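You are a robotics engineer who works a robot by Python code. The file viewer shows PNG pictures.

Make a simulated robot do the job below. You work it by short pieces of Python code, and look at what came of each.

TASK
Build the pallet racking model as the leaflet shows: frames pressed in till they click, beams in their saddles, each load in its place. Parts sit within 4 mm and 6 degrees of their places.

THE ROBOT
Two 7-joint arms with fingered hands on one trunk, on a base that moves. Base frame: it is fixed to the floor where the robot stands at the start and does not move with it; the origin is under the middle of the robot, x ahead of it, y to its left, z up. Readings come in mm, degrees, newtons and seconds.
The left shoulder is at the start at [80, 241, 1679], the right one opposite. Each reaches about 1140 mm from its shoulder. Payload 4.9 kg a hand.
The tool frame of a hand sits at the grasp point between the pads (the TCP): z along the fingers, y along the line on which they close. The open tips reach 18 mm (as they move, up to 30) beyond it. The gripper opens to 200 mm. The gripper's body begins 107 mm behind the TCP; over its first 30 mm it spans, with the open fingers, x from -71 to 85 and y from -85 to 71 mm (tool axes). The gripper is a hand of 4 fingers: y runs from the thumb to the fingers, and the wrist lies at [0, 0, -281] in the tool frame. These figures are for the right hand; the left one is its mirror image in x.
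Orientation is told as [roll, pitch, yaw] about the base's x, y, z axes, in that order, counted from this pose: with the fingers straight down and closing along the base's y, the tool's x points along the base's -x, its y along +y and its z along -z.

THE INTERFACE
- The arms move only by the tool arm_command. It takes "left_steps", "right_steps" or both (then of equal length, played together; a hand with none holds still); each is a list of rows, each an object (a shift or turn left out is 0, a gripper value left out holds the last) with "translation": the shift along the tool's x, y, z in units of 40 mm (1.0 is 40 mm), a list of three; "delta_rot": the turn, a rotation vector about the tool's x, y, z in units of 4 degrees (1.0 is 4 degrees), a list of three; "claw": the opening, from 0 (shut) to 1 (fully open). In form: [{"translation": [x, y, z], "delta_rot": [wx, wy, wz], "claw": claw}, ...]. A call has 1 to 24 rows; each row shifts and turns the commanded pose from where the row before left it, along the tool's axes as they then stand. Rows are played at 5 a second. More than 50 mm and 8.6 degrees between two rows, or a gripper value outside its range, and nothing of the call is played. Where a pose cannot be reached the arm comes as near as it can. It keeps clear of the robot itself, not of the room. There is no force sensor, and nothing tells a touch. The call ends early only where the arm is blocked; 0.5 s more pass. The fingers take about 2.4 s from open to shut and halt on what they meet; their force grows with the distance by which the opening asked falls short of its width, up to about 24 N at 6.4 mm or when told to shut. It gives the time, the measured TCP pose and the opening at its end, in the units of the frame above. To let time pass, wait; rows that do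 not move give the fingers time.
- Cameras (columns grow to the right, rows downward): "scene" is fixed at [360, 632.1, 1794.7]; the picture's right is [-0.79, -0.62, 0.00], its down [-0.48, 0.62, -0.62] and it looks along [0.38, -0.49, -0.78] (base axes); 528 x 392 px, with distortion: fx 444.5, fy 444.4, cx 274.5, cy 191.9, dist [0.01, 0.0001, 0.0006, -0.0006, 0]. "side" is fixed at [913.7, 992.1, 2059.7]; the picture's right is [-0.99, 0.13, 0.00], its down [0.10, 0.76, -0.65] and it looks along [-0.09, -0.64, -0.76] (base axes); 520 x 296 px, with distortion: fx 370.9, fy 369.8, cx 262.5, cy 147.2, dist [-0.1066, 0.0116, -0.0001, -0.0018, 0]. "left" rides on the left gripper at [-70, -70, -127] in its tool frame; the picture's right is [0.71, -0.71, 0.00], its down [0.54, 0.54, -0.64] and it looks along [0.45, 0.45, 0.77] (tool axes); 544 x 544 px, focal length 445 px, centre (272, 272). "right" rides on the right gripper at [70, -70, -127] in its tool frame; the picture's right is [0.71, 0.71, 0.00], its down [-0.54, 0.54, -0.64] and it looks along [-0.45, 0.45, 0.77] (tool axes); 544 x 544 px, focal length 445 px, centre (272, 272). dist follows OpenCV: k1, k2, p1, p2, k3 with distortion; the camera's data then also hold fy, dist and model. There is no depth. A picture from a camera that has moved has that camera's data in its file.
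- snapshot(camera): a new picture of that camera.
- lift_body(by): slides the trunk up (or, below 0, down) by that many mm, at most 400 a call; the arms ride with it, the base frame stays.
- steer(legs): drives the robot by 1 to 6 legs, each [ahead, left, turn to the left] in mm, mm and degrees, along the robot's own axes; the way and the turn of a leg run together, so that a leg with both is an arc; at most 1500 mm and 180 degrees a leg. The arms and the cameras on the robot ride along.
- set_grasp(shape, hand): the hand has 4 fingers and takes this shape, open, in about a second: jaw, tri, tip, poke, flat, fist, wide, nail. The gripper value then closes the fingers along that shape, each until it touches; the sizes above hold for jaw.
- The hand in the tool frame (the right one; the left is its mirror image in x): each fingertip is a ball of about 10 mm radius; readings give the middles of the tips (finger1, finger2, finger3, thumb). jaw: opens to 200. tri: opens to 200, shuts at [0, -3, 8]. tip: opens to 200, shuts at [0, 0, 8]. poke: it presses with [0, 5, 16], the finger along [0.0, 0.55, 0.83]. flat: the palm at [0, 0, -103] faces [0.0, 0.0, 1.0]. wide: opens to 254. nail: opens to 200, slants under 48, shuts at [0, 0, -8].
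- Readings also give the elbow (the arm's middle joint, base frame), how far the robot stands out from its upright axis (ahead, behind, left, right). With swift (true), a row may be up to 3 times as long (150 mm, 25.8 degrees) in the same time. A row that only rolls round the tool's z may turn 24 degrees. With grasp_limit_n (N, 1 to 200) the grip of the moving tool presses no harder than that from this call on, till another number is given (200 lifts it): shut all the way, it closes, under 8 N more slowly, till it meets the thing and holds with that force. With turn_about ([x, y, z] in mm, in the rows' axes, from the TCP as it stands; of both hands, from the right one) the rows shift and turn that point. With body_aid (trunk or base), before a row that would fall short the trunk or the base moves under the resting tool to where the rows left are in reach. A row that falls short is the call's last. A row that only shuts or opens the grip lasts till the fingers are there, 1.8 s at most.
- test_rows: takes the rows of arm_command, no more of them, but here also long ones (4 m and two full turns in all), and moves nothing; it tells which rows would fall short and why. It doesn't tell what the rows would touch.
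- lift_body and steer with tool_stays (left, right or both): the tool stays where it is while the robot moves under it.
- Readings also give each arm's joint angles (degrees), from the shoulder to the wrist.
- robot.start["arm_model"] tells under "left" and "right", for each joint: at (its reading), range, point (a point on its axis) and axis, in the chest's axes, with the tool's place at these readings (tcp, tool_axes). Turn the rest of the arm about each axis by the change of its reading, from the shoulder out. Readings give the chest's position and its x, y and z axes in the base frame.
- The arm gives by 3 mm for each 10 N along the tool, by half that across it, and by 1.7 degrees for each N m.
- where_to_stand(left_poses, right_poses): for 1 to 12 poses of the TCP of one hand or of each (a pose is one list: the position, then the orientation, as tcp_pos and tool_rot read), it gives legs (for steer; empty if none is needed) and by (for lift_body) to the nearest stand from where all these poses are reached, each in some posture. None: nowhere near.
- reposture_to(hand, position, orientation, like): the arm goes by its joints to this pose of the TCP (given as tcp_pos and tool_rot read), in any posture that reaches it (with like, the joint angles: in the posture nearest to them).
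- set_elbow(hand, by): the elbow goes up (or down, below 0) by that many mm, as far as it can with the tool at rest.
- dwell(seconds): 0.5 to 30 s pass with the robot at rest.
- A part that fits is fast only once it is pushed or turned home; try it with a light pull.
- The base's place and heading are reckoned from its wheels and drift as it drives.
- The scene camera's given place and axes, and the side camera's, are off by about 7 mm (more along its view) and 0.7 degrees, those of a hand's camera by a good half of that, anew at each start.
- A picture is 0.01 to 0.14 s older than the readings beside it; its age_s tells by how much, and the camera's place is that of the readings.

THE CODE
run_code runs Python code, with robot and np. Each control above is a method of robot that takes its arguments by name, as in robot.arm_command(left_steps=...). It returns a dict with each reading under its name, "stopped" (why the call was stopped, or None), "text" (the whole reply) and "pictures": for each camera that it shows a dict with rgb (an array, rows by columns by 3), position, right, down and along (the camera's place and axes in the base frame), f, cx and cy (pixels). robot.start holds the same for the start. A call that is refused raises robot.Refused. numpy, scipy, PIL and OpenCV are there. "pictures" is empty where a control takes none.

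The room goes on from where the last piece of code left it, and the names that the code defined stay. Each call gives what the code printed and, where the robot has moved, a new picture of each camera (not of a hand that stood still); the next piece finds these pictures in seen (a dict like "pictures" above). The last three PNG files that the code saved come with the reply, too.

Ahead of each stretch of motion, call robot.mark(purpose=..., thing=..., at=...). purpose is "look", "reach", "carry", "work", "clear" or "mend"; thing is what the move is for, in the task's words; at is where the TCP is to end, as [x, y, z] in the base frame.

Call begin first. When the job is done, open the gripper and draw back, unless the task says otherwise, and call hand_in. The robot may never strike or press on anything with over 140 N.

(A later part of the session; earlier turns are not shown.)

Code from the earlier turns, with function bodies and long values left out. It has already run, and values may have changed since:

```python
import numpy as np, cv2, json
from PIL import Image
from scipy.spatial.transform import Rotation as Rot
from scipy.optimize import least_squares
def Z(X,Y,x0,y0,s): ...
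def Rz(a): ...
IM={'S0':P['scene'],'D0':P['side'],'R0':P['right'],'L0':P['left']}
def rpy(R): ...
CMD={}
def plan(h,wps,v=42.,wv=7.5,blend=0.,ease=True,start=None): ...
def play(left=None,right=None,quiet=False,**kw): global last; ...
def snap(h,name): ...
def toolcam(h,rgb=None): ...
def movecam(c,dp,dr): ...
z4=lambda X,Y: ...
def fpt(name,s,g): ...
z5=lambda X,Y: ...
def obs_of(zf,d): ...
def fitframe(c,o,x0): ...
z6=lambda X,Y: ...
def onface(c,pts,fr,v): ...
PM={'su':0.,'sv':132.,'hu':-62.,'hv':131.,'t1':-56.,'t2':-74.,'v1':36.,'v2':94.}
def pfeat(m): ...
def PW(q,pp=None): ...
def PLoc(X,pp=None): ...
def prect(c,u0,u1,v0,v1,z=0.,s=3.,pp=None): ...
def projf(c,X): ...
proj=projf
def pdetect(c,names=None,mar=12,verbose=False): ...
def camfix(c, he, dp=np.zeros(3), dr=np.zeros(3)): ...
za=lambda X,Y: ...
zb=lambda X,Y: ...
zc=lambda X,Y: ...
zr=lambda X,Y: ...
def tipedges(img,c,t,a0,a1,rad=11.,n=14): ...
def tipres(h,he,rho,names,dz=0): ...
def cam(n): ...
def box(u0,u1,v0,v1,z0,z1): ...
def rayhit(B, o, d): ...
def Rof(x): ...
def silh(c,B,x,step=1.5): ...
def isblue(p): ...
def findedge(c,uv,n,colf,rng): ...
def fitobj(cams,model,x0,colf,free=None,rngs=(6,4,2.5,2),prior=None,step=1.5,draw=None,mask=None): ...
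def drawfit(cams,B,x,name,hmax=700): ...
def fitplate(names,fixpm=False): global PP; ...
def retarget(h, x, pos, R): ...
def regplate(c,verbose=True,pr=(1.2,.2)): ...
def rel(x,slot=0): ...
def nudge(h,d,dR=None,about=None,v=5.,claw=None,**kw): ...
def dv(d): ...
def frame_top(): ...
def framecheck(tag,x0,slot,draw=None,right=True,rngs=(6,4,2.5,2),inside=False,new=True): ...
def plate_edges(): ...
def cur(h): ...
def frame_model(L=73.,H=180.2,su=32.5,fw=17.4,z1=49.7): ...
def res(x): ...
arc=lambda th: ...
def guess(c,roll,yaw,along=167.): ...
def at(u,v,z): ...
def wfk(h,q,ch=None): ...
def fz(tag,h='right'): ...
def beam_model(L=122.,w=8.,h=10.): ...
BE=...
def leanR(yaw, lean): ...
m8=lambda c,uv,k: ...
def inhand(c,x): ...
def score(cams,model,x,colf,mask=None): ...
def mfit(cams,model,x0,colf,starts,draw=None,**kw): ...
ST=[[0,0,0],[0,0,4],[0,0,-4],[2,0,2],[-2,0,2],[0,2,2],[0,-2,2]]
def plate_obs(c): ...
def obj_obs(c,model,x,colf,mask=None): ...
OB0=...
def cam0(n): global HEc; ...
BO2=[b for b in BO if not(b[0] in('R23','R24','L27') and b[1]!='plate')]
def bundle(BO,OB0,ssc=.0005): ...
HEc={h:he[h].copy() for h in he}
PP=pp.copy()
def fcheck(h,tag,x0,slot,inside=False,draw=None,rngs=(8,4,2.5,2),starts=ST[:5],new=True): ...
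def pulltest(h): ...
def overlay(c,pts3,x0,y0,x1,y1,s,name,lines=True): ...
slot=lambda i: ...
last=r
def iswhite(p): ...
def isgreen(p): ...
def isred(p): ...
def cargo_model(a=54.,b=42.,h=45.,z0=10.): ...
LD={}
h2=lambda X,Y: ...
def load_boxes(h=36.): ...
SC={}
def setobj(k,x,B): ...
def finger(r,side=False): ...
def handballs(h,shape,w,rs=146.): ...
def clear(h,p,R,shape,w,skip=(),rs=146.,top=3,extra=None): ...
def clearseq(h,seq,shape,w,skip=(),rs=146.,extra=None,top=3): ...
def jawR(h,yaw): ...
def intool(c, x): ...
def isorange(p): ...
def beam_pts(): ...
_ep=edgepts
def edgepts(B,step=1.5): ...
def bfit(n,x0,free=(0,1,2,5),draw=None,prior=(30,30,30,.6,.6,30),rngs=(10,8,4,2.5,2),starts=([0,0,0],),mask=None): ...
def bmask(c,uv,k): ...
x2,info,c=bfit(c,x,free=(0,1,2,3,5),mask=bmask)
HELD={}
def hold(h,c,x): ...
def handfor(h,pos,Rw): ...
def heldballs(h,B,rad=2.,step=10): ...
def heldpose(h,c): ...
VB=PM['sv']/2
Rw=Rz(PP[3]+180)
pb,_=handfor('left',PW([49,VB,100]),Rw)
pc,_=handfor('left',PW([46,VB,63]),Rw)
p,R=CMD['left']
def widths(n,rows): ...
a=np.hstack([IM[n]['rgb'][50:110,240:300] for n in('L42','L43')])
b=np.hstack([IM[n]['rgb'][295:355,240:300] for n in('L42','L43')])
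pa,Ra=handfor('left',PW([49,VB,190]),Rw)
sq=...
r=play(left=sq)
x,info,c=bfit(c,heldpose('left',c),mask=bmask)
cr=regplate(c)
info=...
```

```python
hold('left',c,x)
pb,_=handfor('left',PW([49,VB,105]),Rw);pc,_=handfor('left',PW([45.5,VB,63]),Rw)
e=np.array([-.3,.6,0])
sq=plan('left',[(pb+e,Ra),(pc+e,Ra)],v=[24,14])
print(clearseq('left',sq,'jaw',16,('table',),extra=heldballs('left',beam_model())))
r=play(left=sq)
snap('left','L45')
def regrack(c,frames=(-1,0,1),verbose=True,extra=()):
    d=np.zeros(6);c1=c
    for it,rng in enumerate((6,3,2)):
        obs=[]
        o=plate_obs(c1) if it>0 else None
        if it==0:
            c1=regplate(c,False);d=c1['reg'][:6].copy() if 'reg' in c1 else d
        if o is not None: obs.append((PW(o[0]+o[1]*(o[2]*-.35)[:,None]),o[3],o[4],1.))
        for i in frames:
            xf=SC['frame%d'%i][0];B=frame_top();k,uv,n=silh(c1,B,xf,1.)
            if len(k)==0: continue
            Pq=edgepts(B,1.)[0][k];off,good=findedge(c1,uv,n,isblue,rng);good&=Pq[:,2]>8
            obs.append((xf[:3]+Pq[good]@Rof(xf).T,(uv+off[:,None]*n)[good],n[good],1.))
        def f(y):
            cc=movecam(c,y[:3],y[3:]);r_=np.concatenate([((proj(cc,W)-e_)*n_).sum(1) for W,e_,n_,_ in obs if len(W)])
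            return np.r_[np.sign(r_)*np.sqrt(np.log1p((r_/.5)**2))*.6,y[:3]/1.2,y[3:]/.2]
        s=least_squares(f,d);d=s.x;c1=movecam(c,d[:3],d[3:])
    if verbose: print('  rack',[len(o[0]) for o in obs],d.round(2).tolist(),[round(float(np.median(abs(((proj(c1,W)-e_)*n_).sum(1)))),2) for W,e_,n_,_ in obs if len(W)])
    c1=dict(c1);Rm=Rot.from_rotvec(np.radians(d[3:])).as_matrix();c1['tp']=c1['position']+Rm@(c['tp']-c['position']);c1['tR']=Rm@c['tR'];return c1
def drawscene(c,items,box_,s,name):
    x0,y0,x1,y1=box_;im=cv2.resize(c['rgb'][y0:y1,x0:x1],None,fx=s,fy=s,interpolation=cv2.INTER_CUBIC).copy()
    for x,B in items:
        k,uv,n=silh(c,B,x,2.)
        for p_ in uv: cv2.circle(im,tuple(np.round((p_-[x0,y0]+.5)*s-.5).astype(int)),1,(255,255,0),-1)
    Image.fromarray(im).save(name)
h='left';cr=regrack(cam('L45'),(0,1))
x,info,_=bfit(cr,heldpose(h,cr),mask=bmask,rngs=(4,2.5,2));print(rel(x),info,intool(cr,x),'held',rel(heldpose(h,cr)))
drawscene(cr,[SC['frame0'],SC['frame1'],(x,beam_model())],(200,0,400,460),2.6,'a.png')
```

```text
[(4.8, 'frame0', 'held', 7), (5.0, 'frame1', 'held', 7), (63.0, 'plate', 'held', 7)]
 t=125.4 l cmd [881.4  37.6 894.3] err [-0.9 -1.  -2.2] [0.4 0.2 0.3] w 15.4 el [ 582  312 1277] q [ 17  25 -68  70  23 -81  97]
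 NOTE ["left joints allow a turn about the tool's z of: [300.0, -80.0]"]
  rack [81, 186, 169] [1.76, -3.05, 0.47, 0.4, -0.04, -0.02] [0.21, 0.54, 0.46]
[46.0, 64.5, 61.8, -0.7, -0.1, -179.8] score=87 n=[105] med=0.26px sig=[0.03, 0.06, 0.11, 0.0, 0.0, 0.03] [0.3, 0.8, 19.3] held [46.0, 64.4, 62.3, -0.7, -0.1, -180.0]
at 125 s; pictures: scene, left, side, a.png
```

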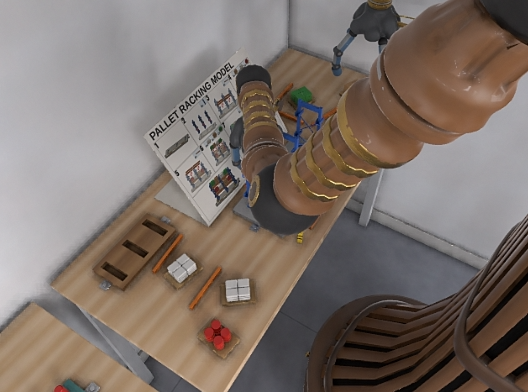

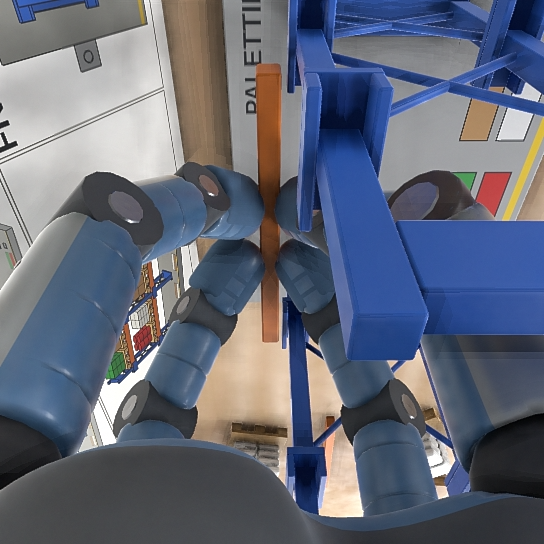

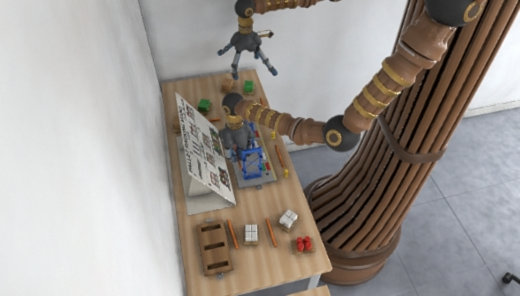

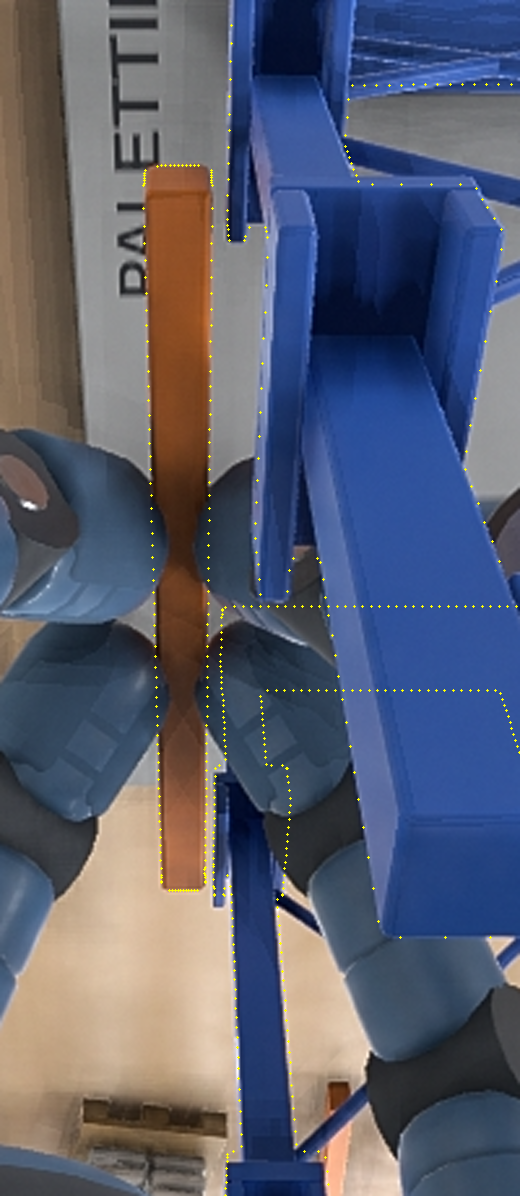

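```python
def rack_obs(n,frames):
    c=regrack(cam(n),frames,False);out=[]
    o=plate_obs(c)
    if o is not None: out.append((n,'plate',o))
    for i in frames:
        xf=SC['frame%d'%i][0];B=frame_top();k,uv,nn=silh(c,B,xf,1.5)
        if len(k)==0: continue
        Pq=edgepts(B,1.5)[0][k];off,good=findedge(c,uv,nn,isblue,3.5);good&=Pq[:,2]>8
        if good.sum()>8: out.append((n,'F%d'%i,(Pq[good],(uv+off[:,None]*nn)[good],nn[good])))
    return out
RO=[]
for n,fr in(('R23',(-1,)),('R25',(-1,)),('L28',(-1,)),('L31',(-1,0)),('L34',(0,)),('L38',(0,1)),('L40',(1,)),('L41',(1,)),('L44',(0,1)),('L45',(0,1))):
    RO+=rack_obs(n,fr)
print([(b[0],b[1],len(b[2][0])) for b in RO])
def bundle2(BO,OB0,RO):
    AL=BO+RO;names=sorted({b[0] for b in AL});C0={n:cam0(n) for n in names};ok=list(OB0);hh={'L':'left','R':'right'};no=4*len(ok)
    def unpack(x):
        he={'left':x[:6],'right':x[6:12]};pp=x[12:16];sv=x[16]
        ob={k:OB0[k]+np.r_[x[20+4*i:23+4*i],0,0,x[23+4*i]] for i,k in enumerate(ok)};o=20+no
        fd=x[o:o+18].reshape(3,6)
        for i in(-1,0,1): ob['F%d'%i]=np.r_[PW(np.array([0,i*PM['sv'],-2.2])+fd[i+1,:3],pp),fd[i+1,3:5],pp[3]+fd[i+1,5]]
        o+=18;return he,pp,fd,ob,{n:x[o+6*i:o+6*i+6] for i,n in enumerate(names)}
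    def rob(r,s): return np.sign(r)*np.sqrt(np.log1p((r/s)**2))
    def f(x):
        he,pp,fd,ob,ds=unpack(x);cs={n:camfix(C0[n],he[hh[n[0]]],ds[n][:3],ds[n][3:]) for n in names};out=[]
        for n,k,d in AL:
            if k=='plate': W=PW(d[0]+d[1]*(d[2]*x[17])[:,None],pp);e,nn=d[3],d[4]
            else: W=ob[k][:3]+d[0]@Rof(ob[k]).T;e,nn=d[1],d[2]
            out.append(rob(((proj(cs[n],W)-e)*nn).sum(1),.6)*.5)
        out.append(rob(tipres('left',he['left'],x[18],['L0','L2','L4'],x[19]),1)*.3);out.append(rob(tipres('right',he['right'],x[18],['R','R12'],x[19]),1)*.3)
        out.append(np.concatenate([ds[n]/[.7,.7,.7,.1,.1,.1] for n in names]));out.append(x[:12]/([3,3,6,.3,.3,.3]*2));out.append([x[19],x[16]]);out.append((fd/[.7,.7,1,.4,.4,.4]).ravel())
        return np.concatenate(out)
    x0=np.r_[HEc['left'],HEc['right'],PP,0,-.35,11.4,0,np.zeros(no+18+6*len(names))]
    s=least_squares(f,x0,max_nfev=12);he,pp,fd,ob,ds=unpack(s.x)
    print('he',{h:he[h].round(2).tolist() for h in he},'plate',pp.round(2));print(fd.round(2))
    for h in he: print(h,camfix(toolcam(h),he[h])['position'].round(1))
    print({n:ds[n].round(1).tolist() for n in names if int(n[1:])>30})
    return he,pp,fd,ob
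he,pp,fd,ob=bundle2(BO2,OB0,RO)
```

```text
plate not seen
  plate not seen
  plate not seen
  plate not seen
[('R23', 'plate', 31), ('R23', 'F-1', 325), ('R25', 'plate', 46), ('R25', 'F-1', 260), ('L28', 'plate', 160), ('L28', 'F-1', 84), ('L31', 'plate', 144), ('L31', 'F-1', 86), ('L31', 'F0', 235), ('L34', 'plate', 76), ('L34', 'F0', 81), ('L38', 'plate', 79), ('L38', 'F0', 99), ('L38', 'F1', 223), ('L40', 'plate', 73), ('L40', 'F1', 314), ('L44', 'plate', 144), ('L44', 'F0', 132), ('L44', 'F1', 95), ('L45', 'plate', 81), ('L45', 'F0', 150), ('L45', 'F1', 118)]
he {'left': [1.12, 1.25, -7.59, -0.22, -0.11, -0.11], 'right': [-1.6, -3.54, 1.17, -0.29, -0.14, 0.07]} plate [843.2  -32.91 813.97   6.67]
[[ 0.62 -0.27  1.93 -0.15 -0.18 -0.24]
 [ 0.34 -0.25  1.42 -0.06  0.05 -0.19]
 [ 0.54  0.54  1.97  0.18 -0.03 -0.08]]
left [ -72.   -73.6 -133.6]
right [  70.3  -72.5 -123.8]
{'L31': [-0.7, 0.6, 0.1, 0.0, 0.0, 0.0], 'L34': [-0.0, 0.0, -0.5, -0.0, 0.0, 0.0], 'L38': [-0.4, -0.1, 0.1, -0.1, -0.0, -0.0], 'L40': [0.1, -0.1, 0.3, -0.1, -0.0, 0.1], 'L44': [0.4, -0.3, 0.0, -0.0, 0.1, 0.1], 'L45': [0.8, -0.6, 1.0, 0.1, -0.0, -0.0]}
at 125 s; pictures: none, as the robot has not moved
```

```python
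HEc={h:he[h].copy() for h in he};PP=pp.copy();ZC=10.
fd[:,0]-=.2
for i in(-1,0,1): setobj('frame%d'%i,ob['F%d'%i],frame_model())
for k in('plate','table','wall'): SC[k]=(np.r_[PP[:3],0,0,PP[3]],SC[k][1])
h='left'
for n in('L41','L42'):
    c=cam(n);x,info,c=bfit(c,np.r_[739,231,801,0,0,88.1],mask=bmask);print(x.round(1).tolist(),intool(c,x))
ZT=801.
SC['table'][1][0,1,2]=ZT-PP[2]
for D_ in(BE,LD):
    for k in D_:
        D_[k][2]=ZT
        if k in SC: SC[k][0][2]=ZT
c=cam('L44');x,info,c=bfit(c,np.r_[c['tp']-[0,0,17],0,0,PP[3]+180],mask=bmask);hold(h,c,x);print(intool(c,x))
def saddle(i,s,lev):
    x=SC['frame%d'%i][0];return x[:3]+Rof(x)@np.array([32.5*s,0,53.7+80*lev])
def seat(bay,s,lev):
    a,b=saddle(0,s,lev),saddle(bay,s,lev);d=(b-a)*bay
    return (a+b)/2,np.degrees(np.arctan2(-d[0],d[1])),np.linalg.norm(d)-8
def beamerr(x,bay,s,lev):
    m,yaw,gap=seat(bay,s,lev);e=[]
    for v in(-61,61): e.append((x[:3]+Rof(x)@[0,v,0]-m)@Rz(yaw))
    e=sorted(e,key=lambda a:a[1]);mid=(e[0]+e[1])/2
    return 'mid %s right end u,z %s left end u,z %s gap %.1f'%(mid.round(1).tolist(),e[0][[0,2]].round(1).tolist(),e[1][[0,2]].round(1).tolist(),gap),mid
cr=regrack(cam('L45'),(0,1))
x,info,_=bfit(cr,heldpose(h,cr),mask=bmask,rngs=(4,2.5,2));print(rel(x),intool(cr,x),beamerr(x,1,1,0)[0])
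```

```text
[738.8, 231.3, 801.7, 0.0, 0.0, 88.0] [0.8, -1.6, 56.1]
[738.8, 231.2, 801.8, 0.0, 0.0, 88.2] [-0.4, -1.8, 17.9]
[0.1, -1.3, 16.2]
  rack [81, 190, 168] [0.86, -0.7, 1.07, 0.17, -0.05, -0.05] [0.14, 0.45, 0.63]
[46.4, 64.1, 63.1, -0.3, -0.1, -179.8] [0.1, -1.2, 16.7] mid [13.4, -1.7, 9.9] right end u,z [13.6, 9.6] left end u,z [13.2, 10.2] gap 124.4
at 125 s; pictures: none, as the robot has not moved
```

```python
def bcheck(h,tag,bay,s,lev,draw=None,new=True):
    n=h[0].upper()+tag
    if new: snap(h,n)
    cr=regrack(cam(n),(0,bay) if h=='left' and bay==1 else (-1,0,1),False)
    x,info,_=bfit(cr,heldpose(h,cr),mask=bmask,rngs=(5,2.5,2));t,mid=beamerr(x,bay,s,lev)
    print(n,t,'| inhand',intool(cr,x),info[:22],'| by hold',beamerr(heldpose(h,cr),bay,s,lev)[1].round(1).tolist())
    if draw: drawscene(cr,[SC['frame0'],SC['frame%d'%bay],(x,beam_model())],(210,20,340,400),2.6,draw)
    return x,mid
r=nudge('left',[-3,1.6,-1.3])
x,mid=bcheck('left','46',1,1,0)
```

```text
t=126.0 l cmd [878.3  38.9 893. ] err [-0.2 -1.6  0.1] [0.2 0.  0.3] w 15.1 el [ 581  311 1278] q [ 17  24 -68  71  22 -81  97]
 NOTE ["left joints allow a turn about the tool's z of: [300.0, -80.0]"]
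L46 mid [10.4, -0.8, 9.6] right end u,z [11.0, 9.4] left end u,z [9.9, 9.8] gap 124.4 | inhand [0.1, -1.5, 16.2] score=79 n=[98] med=0. | by hold [10.5, -0.6, 9.6]
at 126 s; pictures: scene, left, side
```

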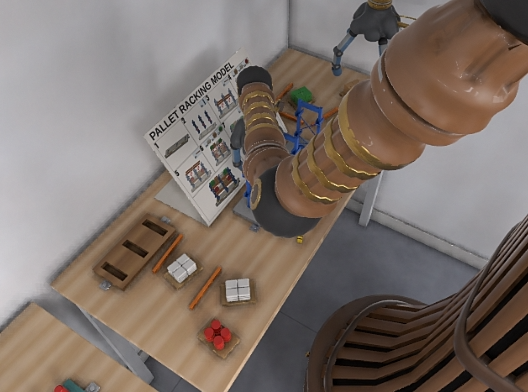

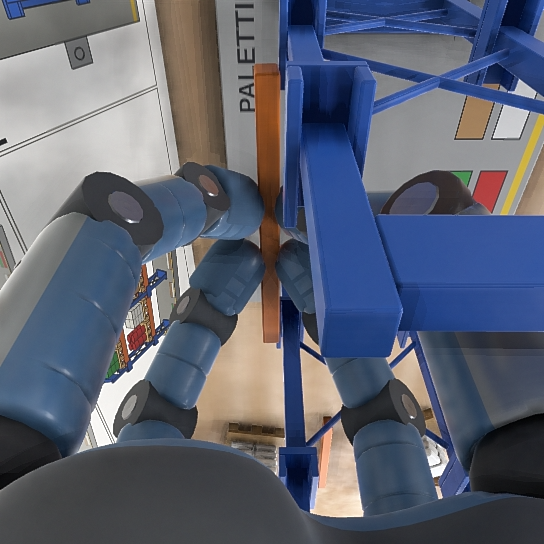

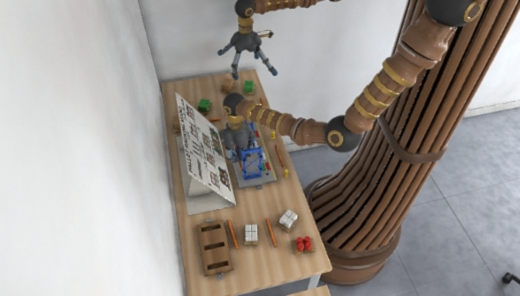

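```python
p,R=CMD['left'];R2=Rz(-.35)@R
r=play(left=[(p+dv(d),R2,None) for d in([-1,.7,0],[-3,.7,0],[-5.5,.7,0],[-8,.7,-.5],[-10.4,.7,-1])])
x,mid=bcheck('left','47',1,1,0,draw='a.png')
```

```text
t=127.4 l cmd [867.9  38.4 892. ] err [ 5.1 -0.6  0.7] [ 0.1 -0.4  0.2] w 15.8 el [ 571  316 1276] q [ 19  23 -70  73  22 -81  97]
 NOTE ["left joints allow a turn about the tool's z of: [300.0, -80.0]"]
L47 mid [4.8, 0.6, 10.2] right end u,z [4.5, 10.2] left end u,z [5.1, 10.2] gap 124.4 | inhand [0.1, -1.3, 16.2] score=0 n=[0] med=0.00 | by hold [4.8, 0.6, 10.2]
at 128 s; pictures: scene, left, side, a.png
```

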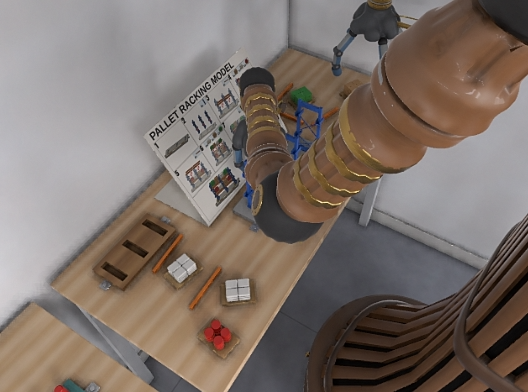

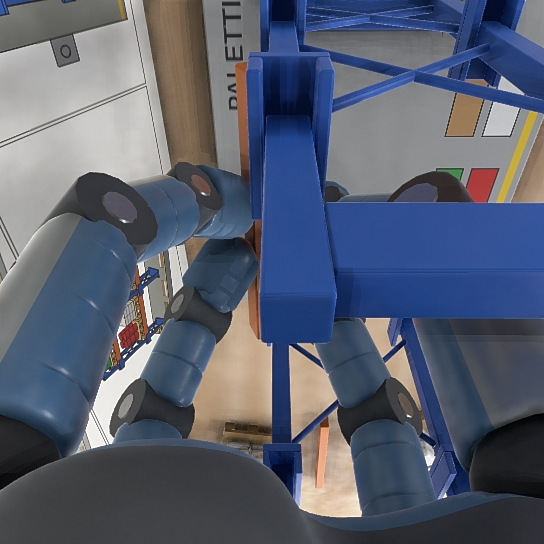

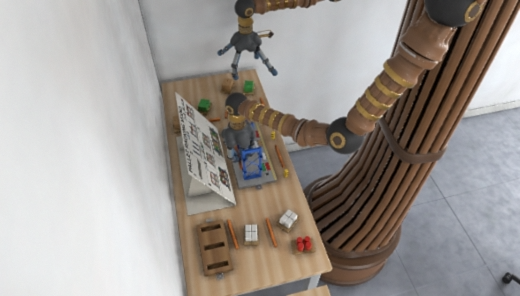

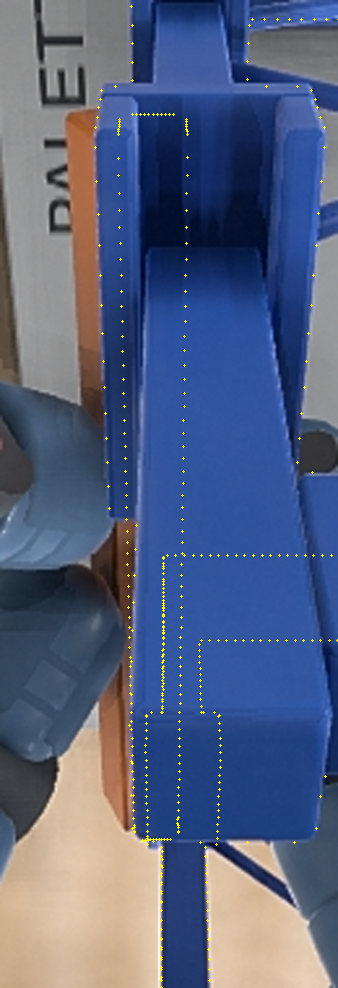

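```python
robot.mark(purpose='mend',thing='beam',at=PW([32.5,65.85,71]).tolist())
print(last['left_fingertips'])
r=nudge('left',[13,0,0],v=5);print(r['left_fingertips'])
x,mid=bcheck('left','48',1,1,0)
a=np.hstack([IM[n]['rgb'][50:110,230:310] for n in('L46','L47','L48')]);b=np.hstack([IM[n]['rgb'][285:365,230:310] for n in('L46','L47','L48')])
Image.fromarray(cv2.resize(np.vstack([a,b]),None,fx=6,fy=6,interpolation=cv2.INTER_CUBIC)).save('a.png')
```

```text
[[-19.1, 2.8, 8.7], [-2.5, 18.3, 8.2], [12.8, 0.3, 6.3], [0.2, -13.3, 6.2]]
 t=130.7 l cmd [880.8  39.9 892. ] err [ 0.3 -0.2 -0.8] [0.1 0.2 0.2] w 16.4 el [ 588  314 1279] q [ 18  25 -68  70  23 -81  96]
 NOTE ["left joints allow a turn about the tool's z of: [300.0, -80.0]"]
[[-17.4, 1.8, 7.5], [-0.6, 16.9, 7.2], [13.0, -0.4, 6.3], [0.4, -14.8, 6.5]]
L48 mid [12.9, 1.0, 5.9] right end u,z [13.2, 5.9] left end u,z [12.7, 6.0] gap 124.4 | inhand [0.3, -0.3, 18.8] score=39 n=[47] med=0. | by hold [12.7, 0.1, 8.6]
at 131 s; pictures: scene, left, side, a.png
```

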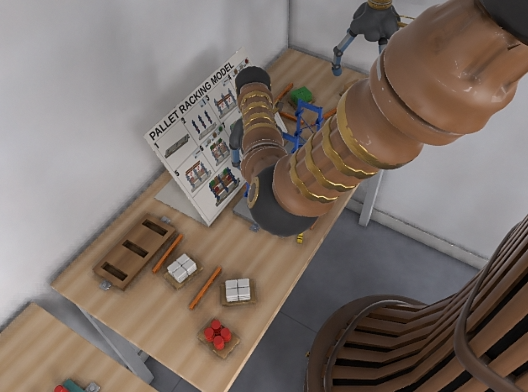

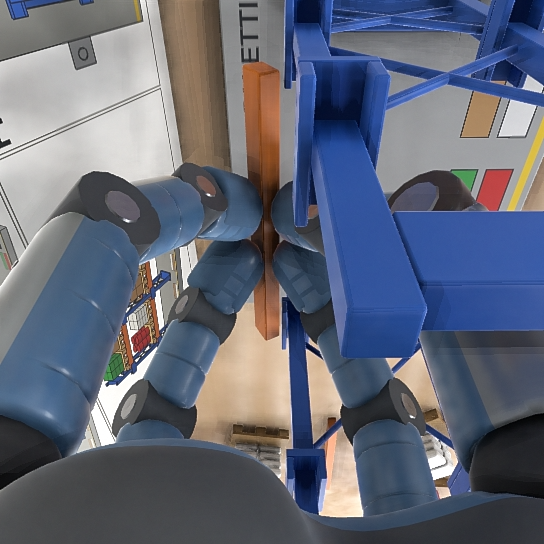

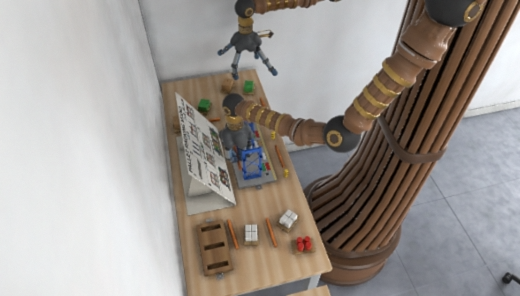

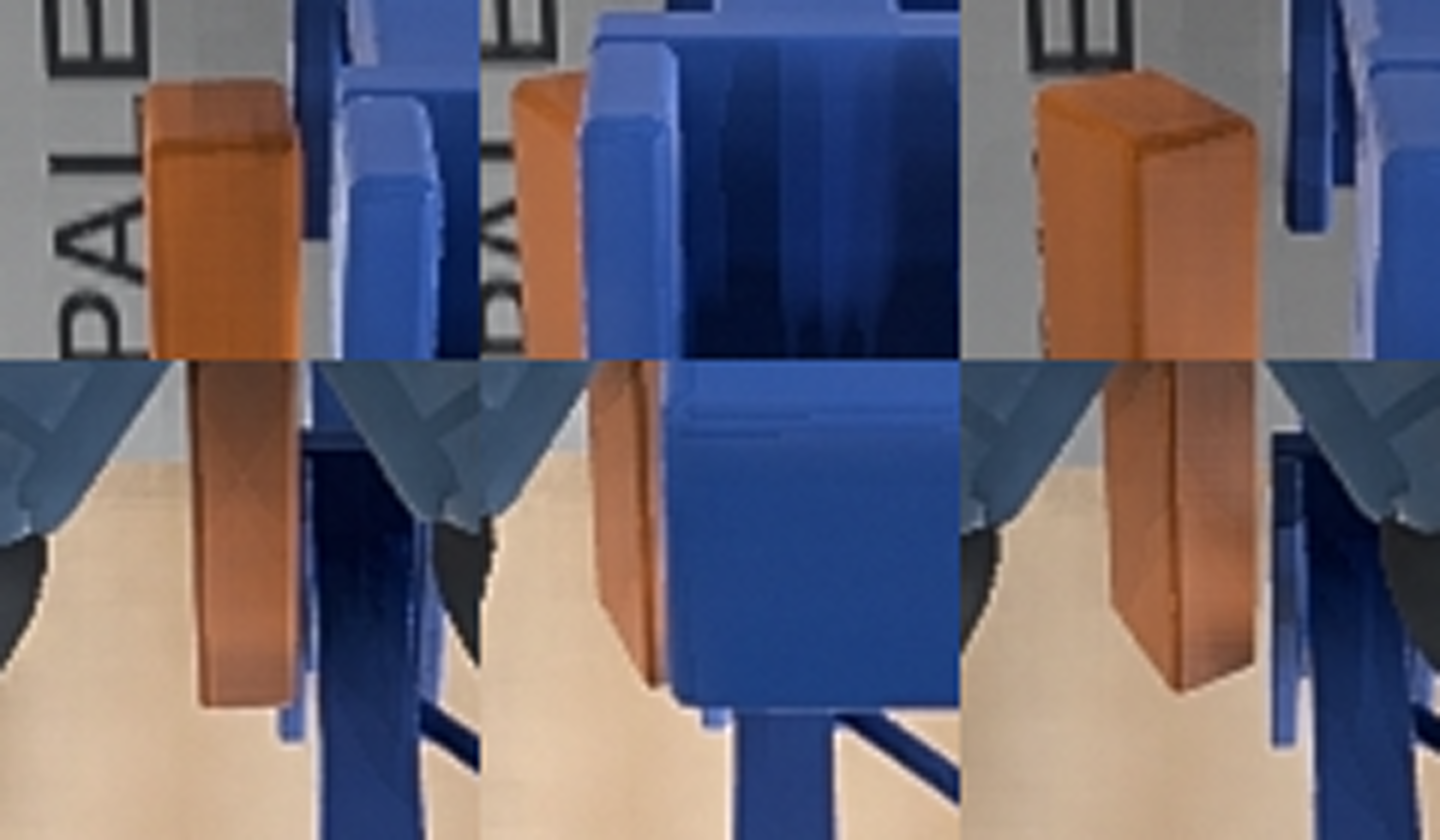

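```python
cr=regrack(cam('L48'),(0,1))
nz=lambda X,Y:Z(X-960,Y,230,50,6);fz_=lambda X,Y:Z(X-960,Y-360,230,285,6)
# beam axes as the plate's: u to the rear (picture left), v to the far end
ob_=[([4,-61,0],nz(1037,90)),([-4,-61,0],nz(1150,70)),([-4,-61,10],nz(1258,122)),([4,-61,10],nz(1138,150)),([4,61,0],fz_(1110,605)),([4,61,10],fz_(1180,695)),([-4,61,10],fz_(1257,663))]
def fitc(c,ob_,x0,fix=()):
    fr=[i for i in range(6) if i not in fix]
    def f(y):
        x=x0.copy();x[fr]=y;return (proj(c,x[:3]+np.array([a for a,b in ob_],float)@Rof(x).T)-np.array([b for a,b in ob_])).ravel()
    s=least_squares(f,x0[fr]);x=x0.copy();x[fr]=s.x;return x,np.sqrt(np.mean(s.fun**2)),np.sqrt(np.diag(np.linalg.inv(s.jac.T@s.jac)))*.4
for fix in((),(3,)):
    x,e,sg=fitc(cr,ob_,np.r_[PW([47,66,62]),0,-34,PP[3]],fix);print(rel(x),round(e,2),sg.round(1),[PLoc(x[:3]+Rof(x)@[0,v,5]).round(1).tolist() for v in(-61,61)])
print('saddle floor',PLoc(saddle(0,1,0)).round(1),PLoc(saddle(1,1,0)).round(1),'tcp',PLoc(cr['tp']).round(1))
drawscene(cr,[SC['frame0'],SC['frame1']],(260,0,340,110),9,'a.png')
drawscene(cr,[SC['frame0'],SC['frame1']],(260,280,340,370),9,'b.png')
```

```text
rack [85, 180, 195] [-0.24, -1.43, 0.42, 0.25, -0.03, -0.08] [0.16, 0.47, 0.7]
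[50.3, 66.2, 59.9, -0.6, -33.2, 0.4] 1.04 [0.1 0.4 0.8 0.5 0.6 0.3] [[47.7, 5.3, 64.6], [47.5, 127.3, 63.6]]
[50.4, 66.6, 59.1, 0.0, -33.2, 0.1] 1.05 [0.1 0.1 0.2 0.6 0.1] [[47.8, 5.6, 63.3], [47.5, 127.6, 63.3]]
saddle floor [32.9 -0.3 52.9] [ 33.  132.   53.5] tcp [45.6 67.2 77.9]
at 131 s; pictures: a.png, b.png
```

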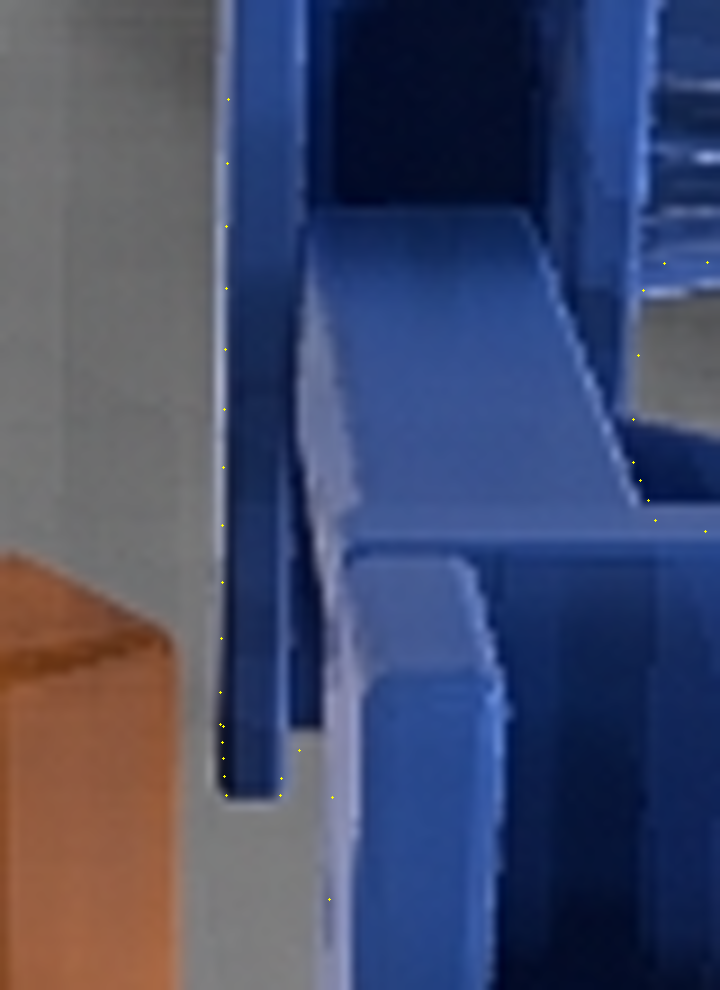

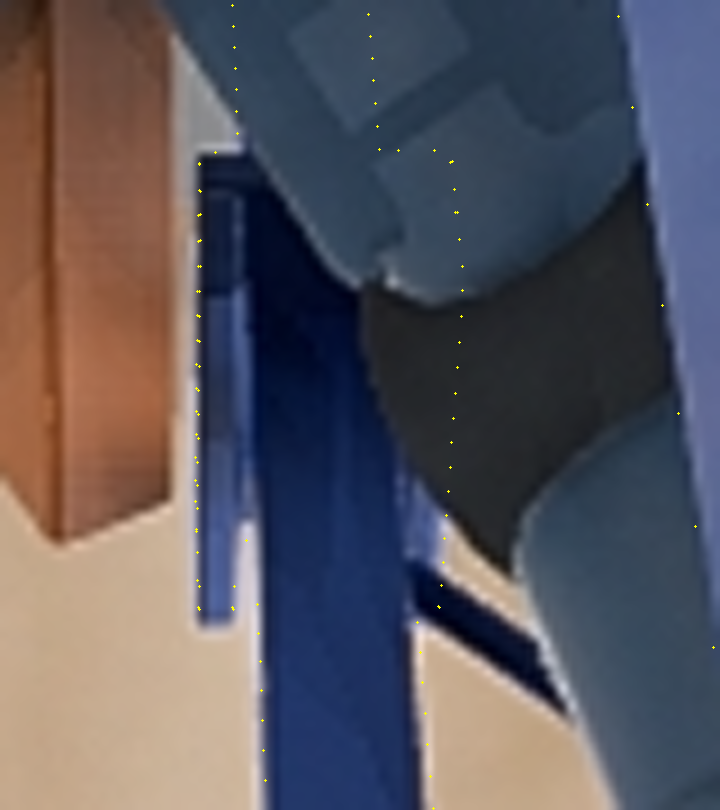

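```python
def frame_model(L=73.,H=180.2,su=32.5,fw=17.4,z1=49.7):
    B=[box(-L/2,L/2,-fw/2,fw/2,-10.3,0),box(-L/2,-L/2+8,-4,4,0,H),box(L/2-8,L/2,-4,4,0,H),box(-L/2+8,L/2-8,-4,4,H-17.8,H-4)]
    for s in(-1,1):
        for zb in(z1,z1+80):
            u=s*su;B+=[box(u-7,u+7,-14,14,zb,zb+3),box(u-7,u-4.9,-14,14,zb+3,zb+10.2),box(u+4.9,u+7,-14,14,zb+3,zb+10.2)]
    return np.array(B)
for i in(-1,0,1): SC['frame%d'%i]=(SC['frame%d'%i][0],frame_model())
def saddle(i,s,lev):
    x=SC['frame%d'%i][0];return x[:3]+Rof(x)@np.array([32.5*s,0,52.7+80*lev])
ZT=800.5;SC['table'][1][0,1,2]=ZT-PP[2]
hold('left',cr,x)
p,R=CMD['left'];Ry=Rz(PP[3])@Rot.from_euler('y',15,degrees=True).as_matrix()@Rz(PP[3]).T
R2=Ry@R;spot=PW([15,258,ZT-PP[2]+19.5])
sq=plan('left',[(p+dv([5,0,12]),R),(p+dv([5,0,135]),R),(PW([25,190,215]),R),(spot+[0,0,70],R2),(spot+[0,0,8],R2),(spot,R2)],v=[12,34,40,40,26,6],blend=.5)
print(len(sq),clearseq('left',sq,'jaw',16,(),extra=heldballs('left',beam_model()),top=5))
```

```text
17 [(-6.1, 'frame1', 'cam', 15), (-1.6, 'table', 'f[0, 1]2', 16), (6.4, 'frame0', 'held', 0), (13.7, 'plate', 'held', 16), (16.2, 'B2', 'held', 15)]
at 131 s; pictures: none, as the robot has not moved
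```

```python
spot=PW([14,277,ZT-PP[2]+21])
sq=plan('left',[(p+dv([5,0,12]),R),(p+dv([5,0,135]),R),(PW([25,220,215]),R),(spot+[0,0,110],R2),(spot+[0,0,8],R2),(spot,R2)],v=[12,34,40,40,26,6],blend=.5)
cl_=clearseq('left',sq,'jaw',16,(),extra=heldballs('left',beam_model()),top=5);print(len(sq),cl_)
if cl_[1][0]>3:
    r=play(left=sq)
    r=play(left=[(spot,R2,.2)],grasp_limit_n=200);print(r['left_fingertips'])
    snap('left','L49')
    x,info,c=bfit('L49',np.r_[PW([13,277,ZT-PP[2]]),0,0,PP[3]],mask=bmask,draw='a.png',rngs=(16,8,4,2));print(rel(x),info,intool(c,x))
```

```text
18 [(-0.1, 'table', 'f[0, 1]2', 17), (5.3, 'frame1', 'f[1, 0]0', 1), (6.5, 'frame0', 'held', 0), (9.4, 'B2', 'held', 17), (22.2, 'w1', 'held', 16)]
 t=134.5 l cmd [824.9 243.8 821.5] err [-0.4  0.2  0. ] [ 0.1 -0.3  0.2] w 16.4 el [ 528  364 1259] q [ 39  19 -64  62  24 -85  69]
 NOTE ["left joints allow a turn about the tool's z of: [260.0, -110.0]"]
 t=136.0 l cmd [824.9 243.8 821.5] err [-0.  -1.1  2.4] [ 0.1 -0.4  0.1] w 44.4 el [ 529  360 1261] q [ 39  19 -64  63  24 -85  69]
 NOTE ["left joints allow a turn about the tool's z of: [260.0, -110.0]"]
[[-32.7, -1.1, 5.1], [0.7, 31.8, 5.9], [30.2, 0.0, 8.0], [-0.3, -30.1, 8.5]]
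[4.9, 275.8, -16.8, 0.0, 0.0, -2.0] score=52 n=[70] med=0.25px sig=[0.06, 0.06, 0.12, 0.0, 0.0, 0.05] [9.3, 1.0, 25.9]
at 136 s; pictures: scene, left, side, a.png
```

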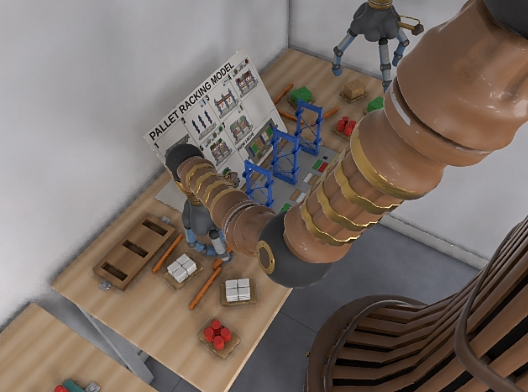

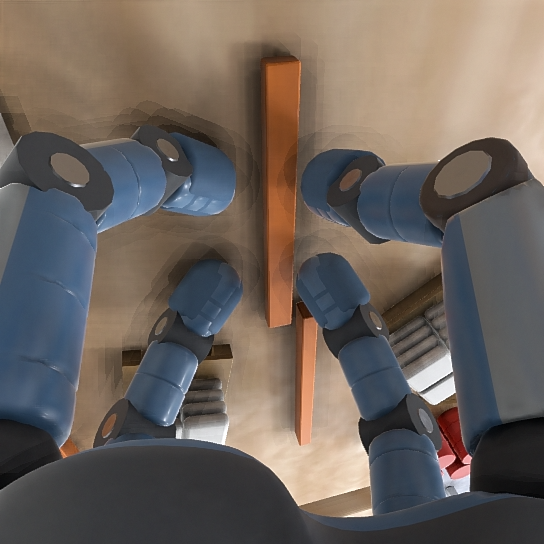

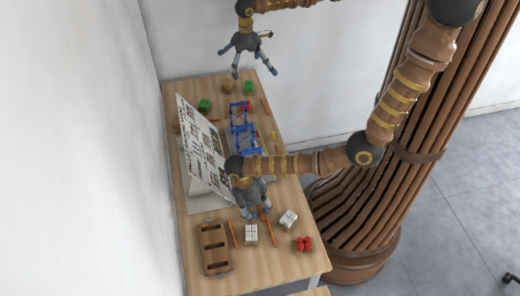

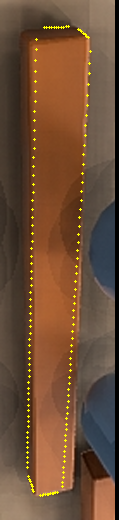

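```python
c=cam('L49')
for w_,h_ in((8,10),(10,8)):
    mod=lambda w=w_,h=h_:beam_model(122.01,w,h)
    x,info=mfit([c],mod,np.r_[PW([6,276,ZT-PP[2]]),0,0,PP[3]-2],isorange,[[0,0,0],[2,0,0],[-2,0,0]],free=[0,1,2,5],rngs=(8,4,2),step=.8);print(w_,rel(x),info)
a=IM['L49']['rgb']
Image.fromarray(cv2.resize(np.hstack([a[45:105,250:315],a[285:345,250:315]]),None,fx=9,fy=9,interpolation=cv2.INTER_CUBIC)).save('a.png')
```

```text
8 [13.6, 267.0, 14.3, 0.0, 0.0, -0.2] score=103 n=[260] med=0.28px sig=[0.08, 0.11, 0.27, 0.0, 0.0, 0.02]
10 [9.1, 271.6, -0.7, 0.0, 0.0, -0.2] score=125 n=[298] med=0.25px sig=[0.09, 0.07, 0.29, 0.0, 0.0, 0.02]
at 136 s; pictures: a.png
```

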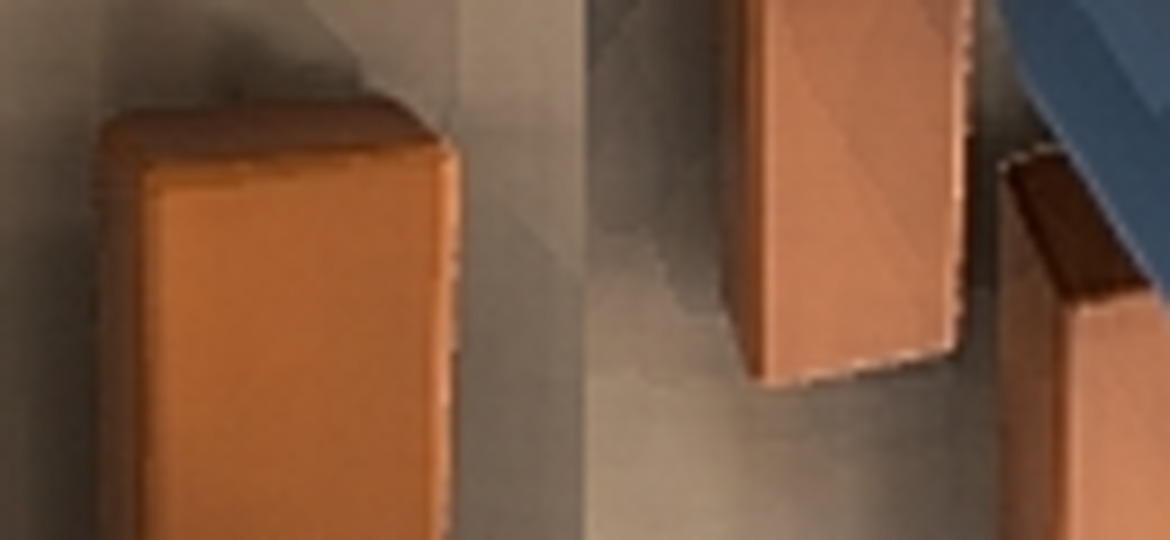

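```python
bm=lambda L=122.01,w=8.,h=10.:beam_model(L,w,h)
c=cam('L49')
x,info=fitobj([c],bm,np.r_[PW([6,276,ZT-PP[2]]),0,0,PP[3]-.5,122.01,11,8],isorange,free=[0,1,2,5,7],rngs=(8,4,2),step=.8,prior=[30,30,30,1,1,30,1,3,3]);print('side-up',x.round(1).tolist(),info);B3s=x.copy()
x,info=fitobj([cam('L40'),cam('L1'),cam('L44'),cam('L49')],bm,np.r_[788.5,355.5,ZT,0,0,8,122.01,8,10.5],isorange,free=[0,1,2,5,6,7,8],rngs=(6,3,2),step=.8);print('B2',x.round(1).tolist(),info);BE['B2']=x[:6]
x,info=fitobj([cam('L40'),cam('L1'),cam('L3'),cam('L34'),cam('L32')],bm,np.r_[930.5,344.5,ZT,0,0,11,122.01,8,10.5],isorange,free=[0,1,2,5,6,7,8],rngs=(6,3,2),step=.8);print('B1',x.round(1).tolist(),info);BE['B1']=x[:6]
x,info=fitobj([cam('L44')],bm,np.r_[698,0,ZT,0,0,7,122.01,8,11],isorange,free=[0,5],rngs=(12,6,3,2),step=.8);print('B4',x.round(1).tolist(),info)
for k,x0 in(('w1',[863.5,358,ZT,0,0,85,55,44,34,8]),('w2',[718,318,ZT,0,0,44.4,55,44,34,8])):
    x,info=fitobj([cam('L40'),cam('L1' if k=='w1' else 'L41')],cargo_model,np.array(x0,float),iswhite,free=[0,1,5,6,7,8],rngs=(6,3,2));print(k,x.round(1).tolist(),info);LD[k]=x[:6];setobj(k,x,load_boxes(35))
setobj('B3',B3s,beam_model(122,11,8))
for k in('B1','B2'):
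    b=BE[k];setobj(k,b,beam_model(122,8,11))
    for off in(-8,0,8):
        print(k,off,clear('left',b[:3]+Rof(b)@[0,off,18.5],jawR('left',b[5]+90),'jaw',32,(k,'table')))
```

```text
side-up [816.5, 241.1, 799.6, 0.0, 0.0, 6.4, 122.0, 11.2, 8.0] n=[338] med=0.25px sig=[0.04, 0.05, 0.11, 0.0, 0.0, 0.02, 0.0, 0.03, 0.0]
B2 [787.9, 355.2, 799.3, 0.0, 0.0, 7.8, 121.8, 7.4, 11.4] n=[345, 332, 175, 243] med=0.30px sig=[0.02, 0.06, 0.08, 0.0, 0.0, 0.02, 0.11, 0.06, 0.14]
B1 [930.5, 344.3, 799.3, 0.0, 0.0, 10.9, 122.1, 7.3, 11.5] n=[344, 346, 263, 344, 0] med=0.22px sig=[0.03, 0.06, 0.08, 0.0, 0.0, 0.03, 0.11, 0.07, 0.1]
B4 [698.0, 0.0, 800.5, 0.0, 0.0, 7.1, 122.0, 8.0, 11.0] n=[160] med=0.28px sig=[0.05, 0.0, 0.0, 0.0, 0.0, 0.08, 0.0, 0.0, 0.0]
w1 [863.8, 357.8, 800.5, 0.0, 0.0, 85.1, 55.2, 42.5, 33.6, 8.0] n=[117, 173] med=0.20px sig=[0.06, 0.04, 0.0, 0.0, 0.0, 0.11, 0.1, 0.12, 0.13, 0.0]
w2 [718.3, 318.6, 800.5, 0.0, 0.0, 44.7, 53.6, 44.0, 31.6, 8.0] n=[137, 43] med=0.30px sig=[0.1, 0.1, 0.0, 0.0, 0.0, 0.09, 0.25, 0.09, 0.44, 0.0]
B1 -8 [(-7.7, 'plate', 'f[-1, 0]2'), (-2.7, 'w1', 'f[1, 0]1'), (20.8, 'leaflet', 'cam')]
B1 0 [(-7.3, 'plate', 'f[-1, 0]2'), (-4.6, 'w1', 'f[1, 0]1'), (24.4, 'leaflet', 'cam')]
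B1 8 [(-6.8, 'plate', 'f[-1, 0]2'), (-6.2, 'w1', 'f[1, 0]1'), (29.2, 'leaflet', 'cam')]
B2 -8 [(-1.2, 'w2', 'f[0, -1]2'), (7.3, 'w1', 'f[-1, 0]1'), (17.2, 'B3', 'f[-1, 0]2')]
B2 0 [(-3.4, 'w2', 'f[0, -1]1'), (4.8, 'w1', 'f[-1, 0]1'), (24.2, 'B3', 'f[-1, 0]2')]
B2 8 [(-3.1, 'w2', 'f[0, -1]1'), (5.3, 'w1', 'f[-1, 0]1'), (24.9, 'r1', 'f[1, 0]1')]
at 136 s; pictures: none, as the robot has not moved
```

```python
BW,BH=7.6,11.3
def beam_model(L=122.,w=BW,h=BH): return np.array([box(-w/2,w/2,-L/2,L/2,0,h)])
def beam_pts():
    Pq=[];T=[]
    for a in(-BW/2,BW/2):
        for z in(0,BH):
            for v in np.arange(-59,60,2.): Pq.append([a,v,z]);T.append([0,1,0])
    for v in(-61,61):
        for z in(0,BH):
            for a in np.arange(-2.5,2.6,.5): Pq.append([a,v,z]);T.append([1,0,0])
        for a in(-BW/2,BW/2):
            for z in np.arange(2,9.1,1.): Pq.append([a,v,z]);T.append([0,0,1])
    return np.array(Pq,float),np.array(T,float)
def edgepts(B,step=1.5):
    if len(B)==1 and np.allclose(B[0],beam_model()[0]): return beam_pts()
    return _ep(B,step)
ZT=799.7;SC['table'][1][0,1,2]=ZT-PP[2]
for k in SC:
    if k[0] in 'Bwrgb' and k!='wall': SC[k][0][2]=ZT
for D_ in(BE,LD):
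    for k in D_: D_[k][2]=ZT
for n in('L41','L42','L43','L44','L45'):
    c=cam(n);x,info,c=bfit(c,np.r_[c['tp']-[0,0,57 if n=='L41' else 18],0,0,88.1 if n<'L44' else 186.6],mask=bmask);print(n,x.round(1).tolist(),intool(c,x),info[:30])
setobj('postL',[692,101,ZT,0,0,30],np.array([box(-5,5,-5,5,0,42)]));setobj('postR',[710,-112,ZT,0,0,45],np.array([box(-5,5,-5,5,0,42)]))
b=BE['B4'];RJ=jawR('left',b[5]+90)
robot.mark(purpose='reach',thing='beam',at=(b[:3]+[0,0,18]).tolist())
p,R=CMD['left']
sq=plan('left',[(p+[0,0,25],R),(PW([-60,270,75]),RJ),(PW([-140,200,75]),RJ),(b[:3]+[0,25,85],RJ),(b[:3]+[1,0,62],RJ)],v=[14,36,42,42,20],blend=.8)
print(len(sq),clearseq('left',sq,'jaw',42,('table',),top=5))
```

```text
L41 [739.1, 231.3, 800.1, 0.0, 0.0, 88.1] [0.8, -1.3, 57.6] score=89 n=[113] med=0.27px si
L42 [739.1, 231.2, 800.2, 0.0, 0.0, 88.1] [-0.4, -1.4, 19.4] score=76 n=[102] med=0.33px si
L43 [740.4, 230.3, 831.8, 0.0, 0.0, 88.3] [0.1, -0.9, 18.7] score=104 n=[109] med=0.13px s
L44 [885.9, 36.4, 1003.5, 0.0, 0.0, 186.7] [0.1, -0.9, 17.7] score=86 n=[108] med=0.20px si
L45 [880.7, 36.7, 874.4, 0.0, 0.0, 186.8] [0.1, -0.9, 18.0] score=92 n=[108] med=0.18px si
13 [(7.4, 'B3', 'f[1, 0]2', 0), (10.7, 'frame1', 'cam', 0), (23.6, 'B2', 'f[1, 0]2', 0), (28.4, 'w1', 'f[0, 1]0', 0), (28.8, 'postL', 'f[0, 1]2', 9)]
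at 136 s; pictures: none, as the robot has not moved
```

```python
r=play(left=sq)
snap('left','L50');x,info,c=bfit('L50',b,free=(0,1,5),rngs=(14,8,4,2));print(x.round(1).tolist(),intool(c,x),info)
x,info,c=bfit('L50',x,rngs=(4,2));print(x.round(1).tolist(),intool(c,x),info)
```

```text
t=140.6 l cmd [701.    0.  861.7] err [-0.3 -1.7 -1. ] [-0.   0.1  0.2] w 40.2 el [ 389  259 1230] q [  6  -3 -46  86  -2 -83  92]
 NOTE ["left joints allow a turn about the tool's z of: [260.0, -80.0]"]
[697.2, -2.3, 799.7, 0.0, 0.0, 7.3] [3.4, 1.6, 61.0] score=134 n=[223] med=0.54px sig=[0.02, 0.04, 0.0, 0.0, 0.0, 0.03]
[697.2, -2.4, 799.8, 0.0, 0.0, 7.3] [3.4, 1.6, 60.9] score=134 n=[221] med=0.55px sig=[0.02, 0.07, 0.16, 0.0, 0.0, 0.03]
at 141 s; pictures: scene, left, side
```

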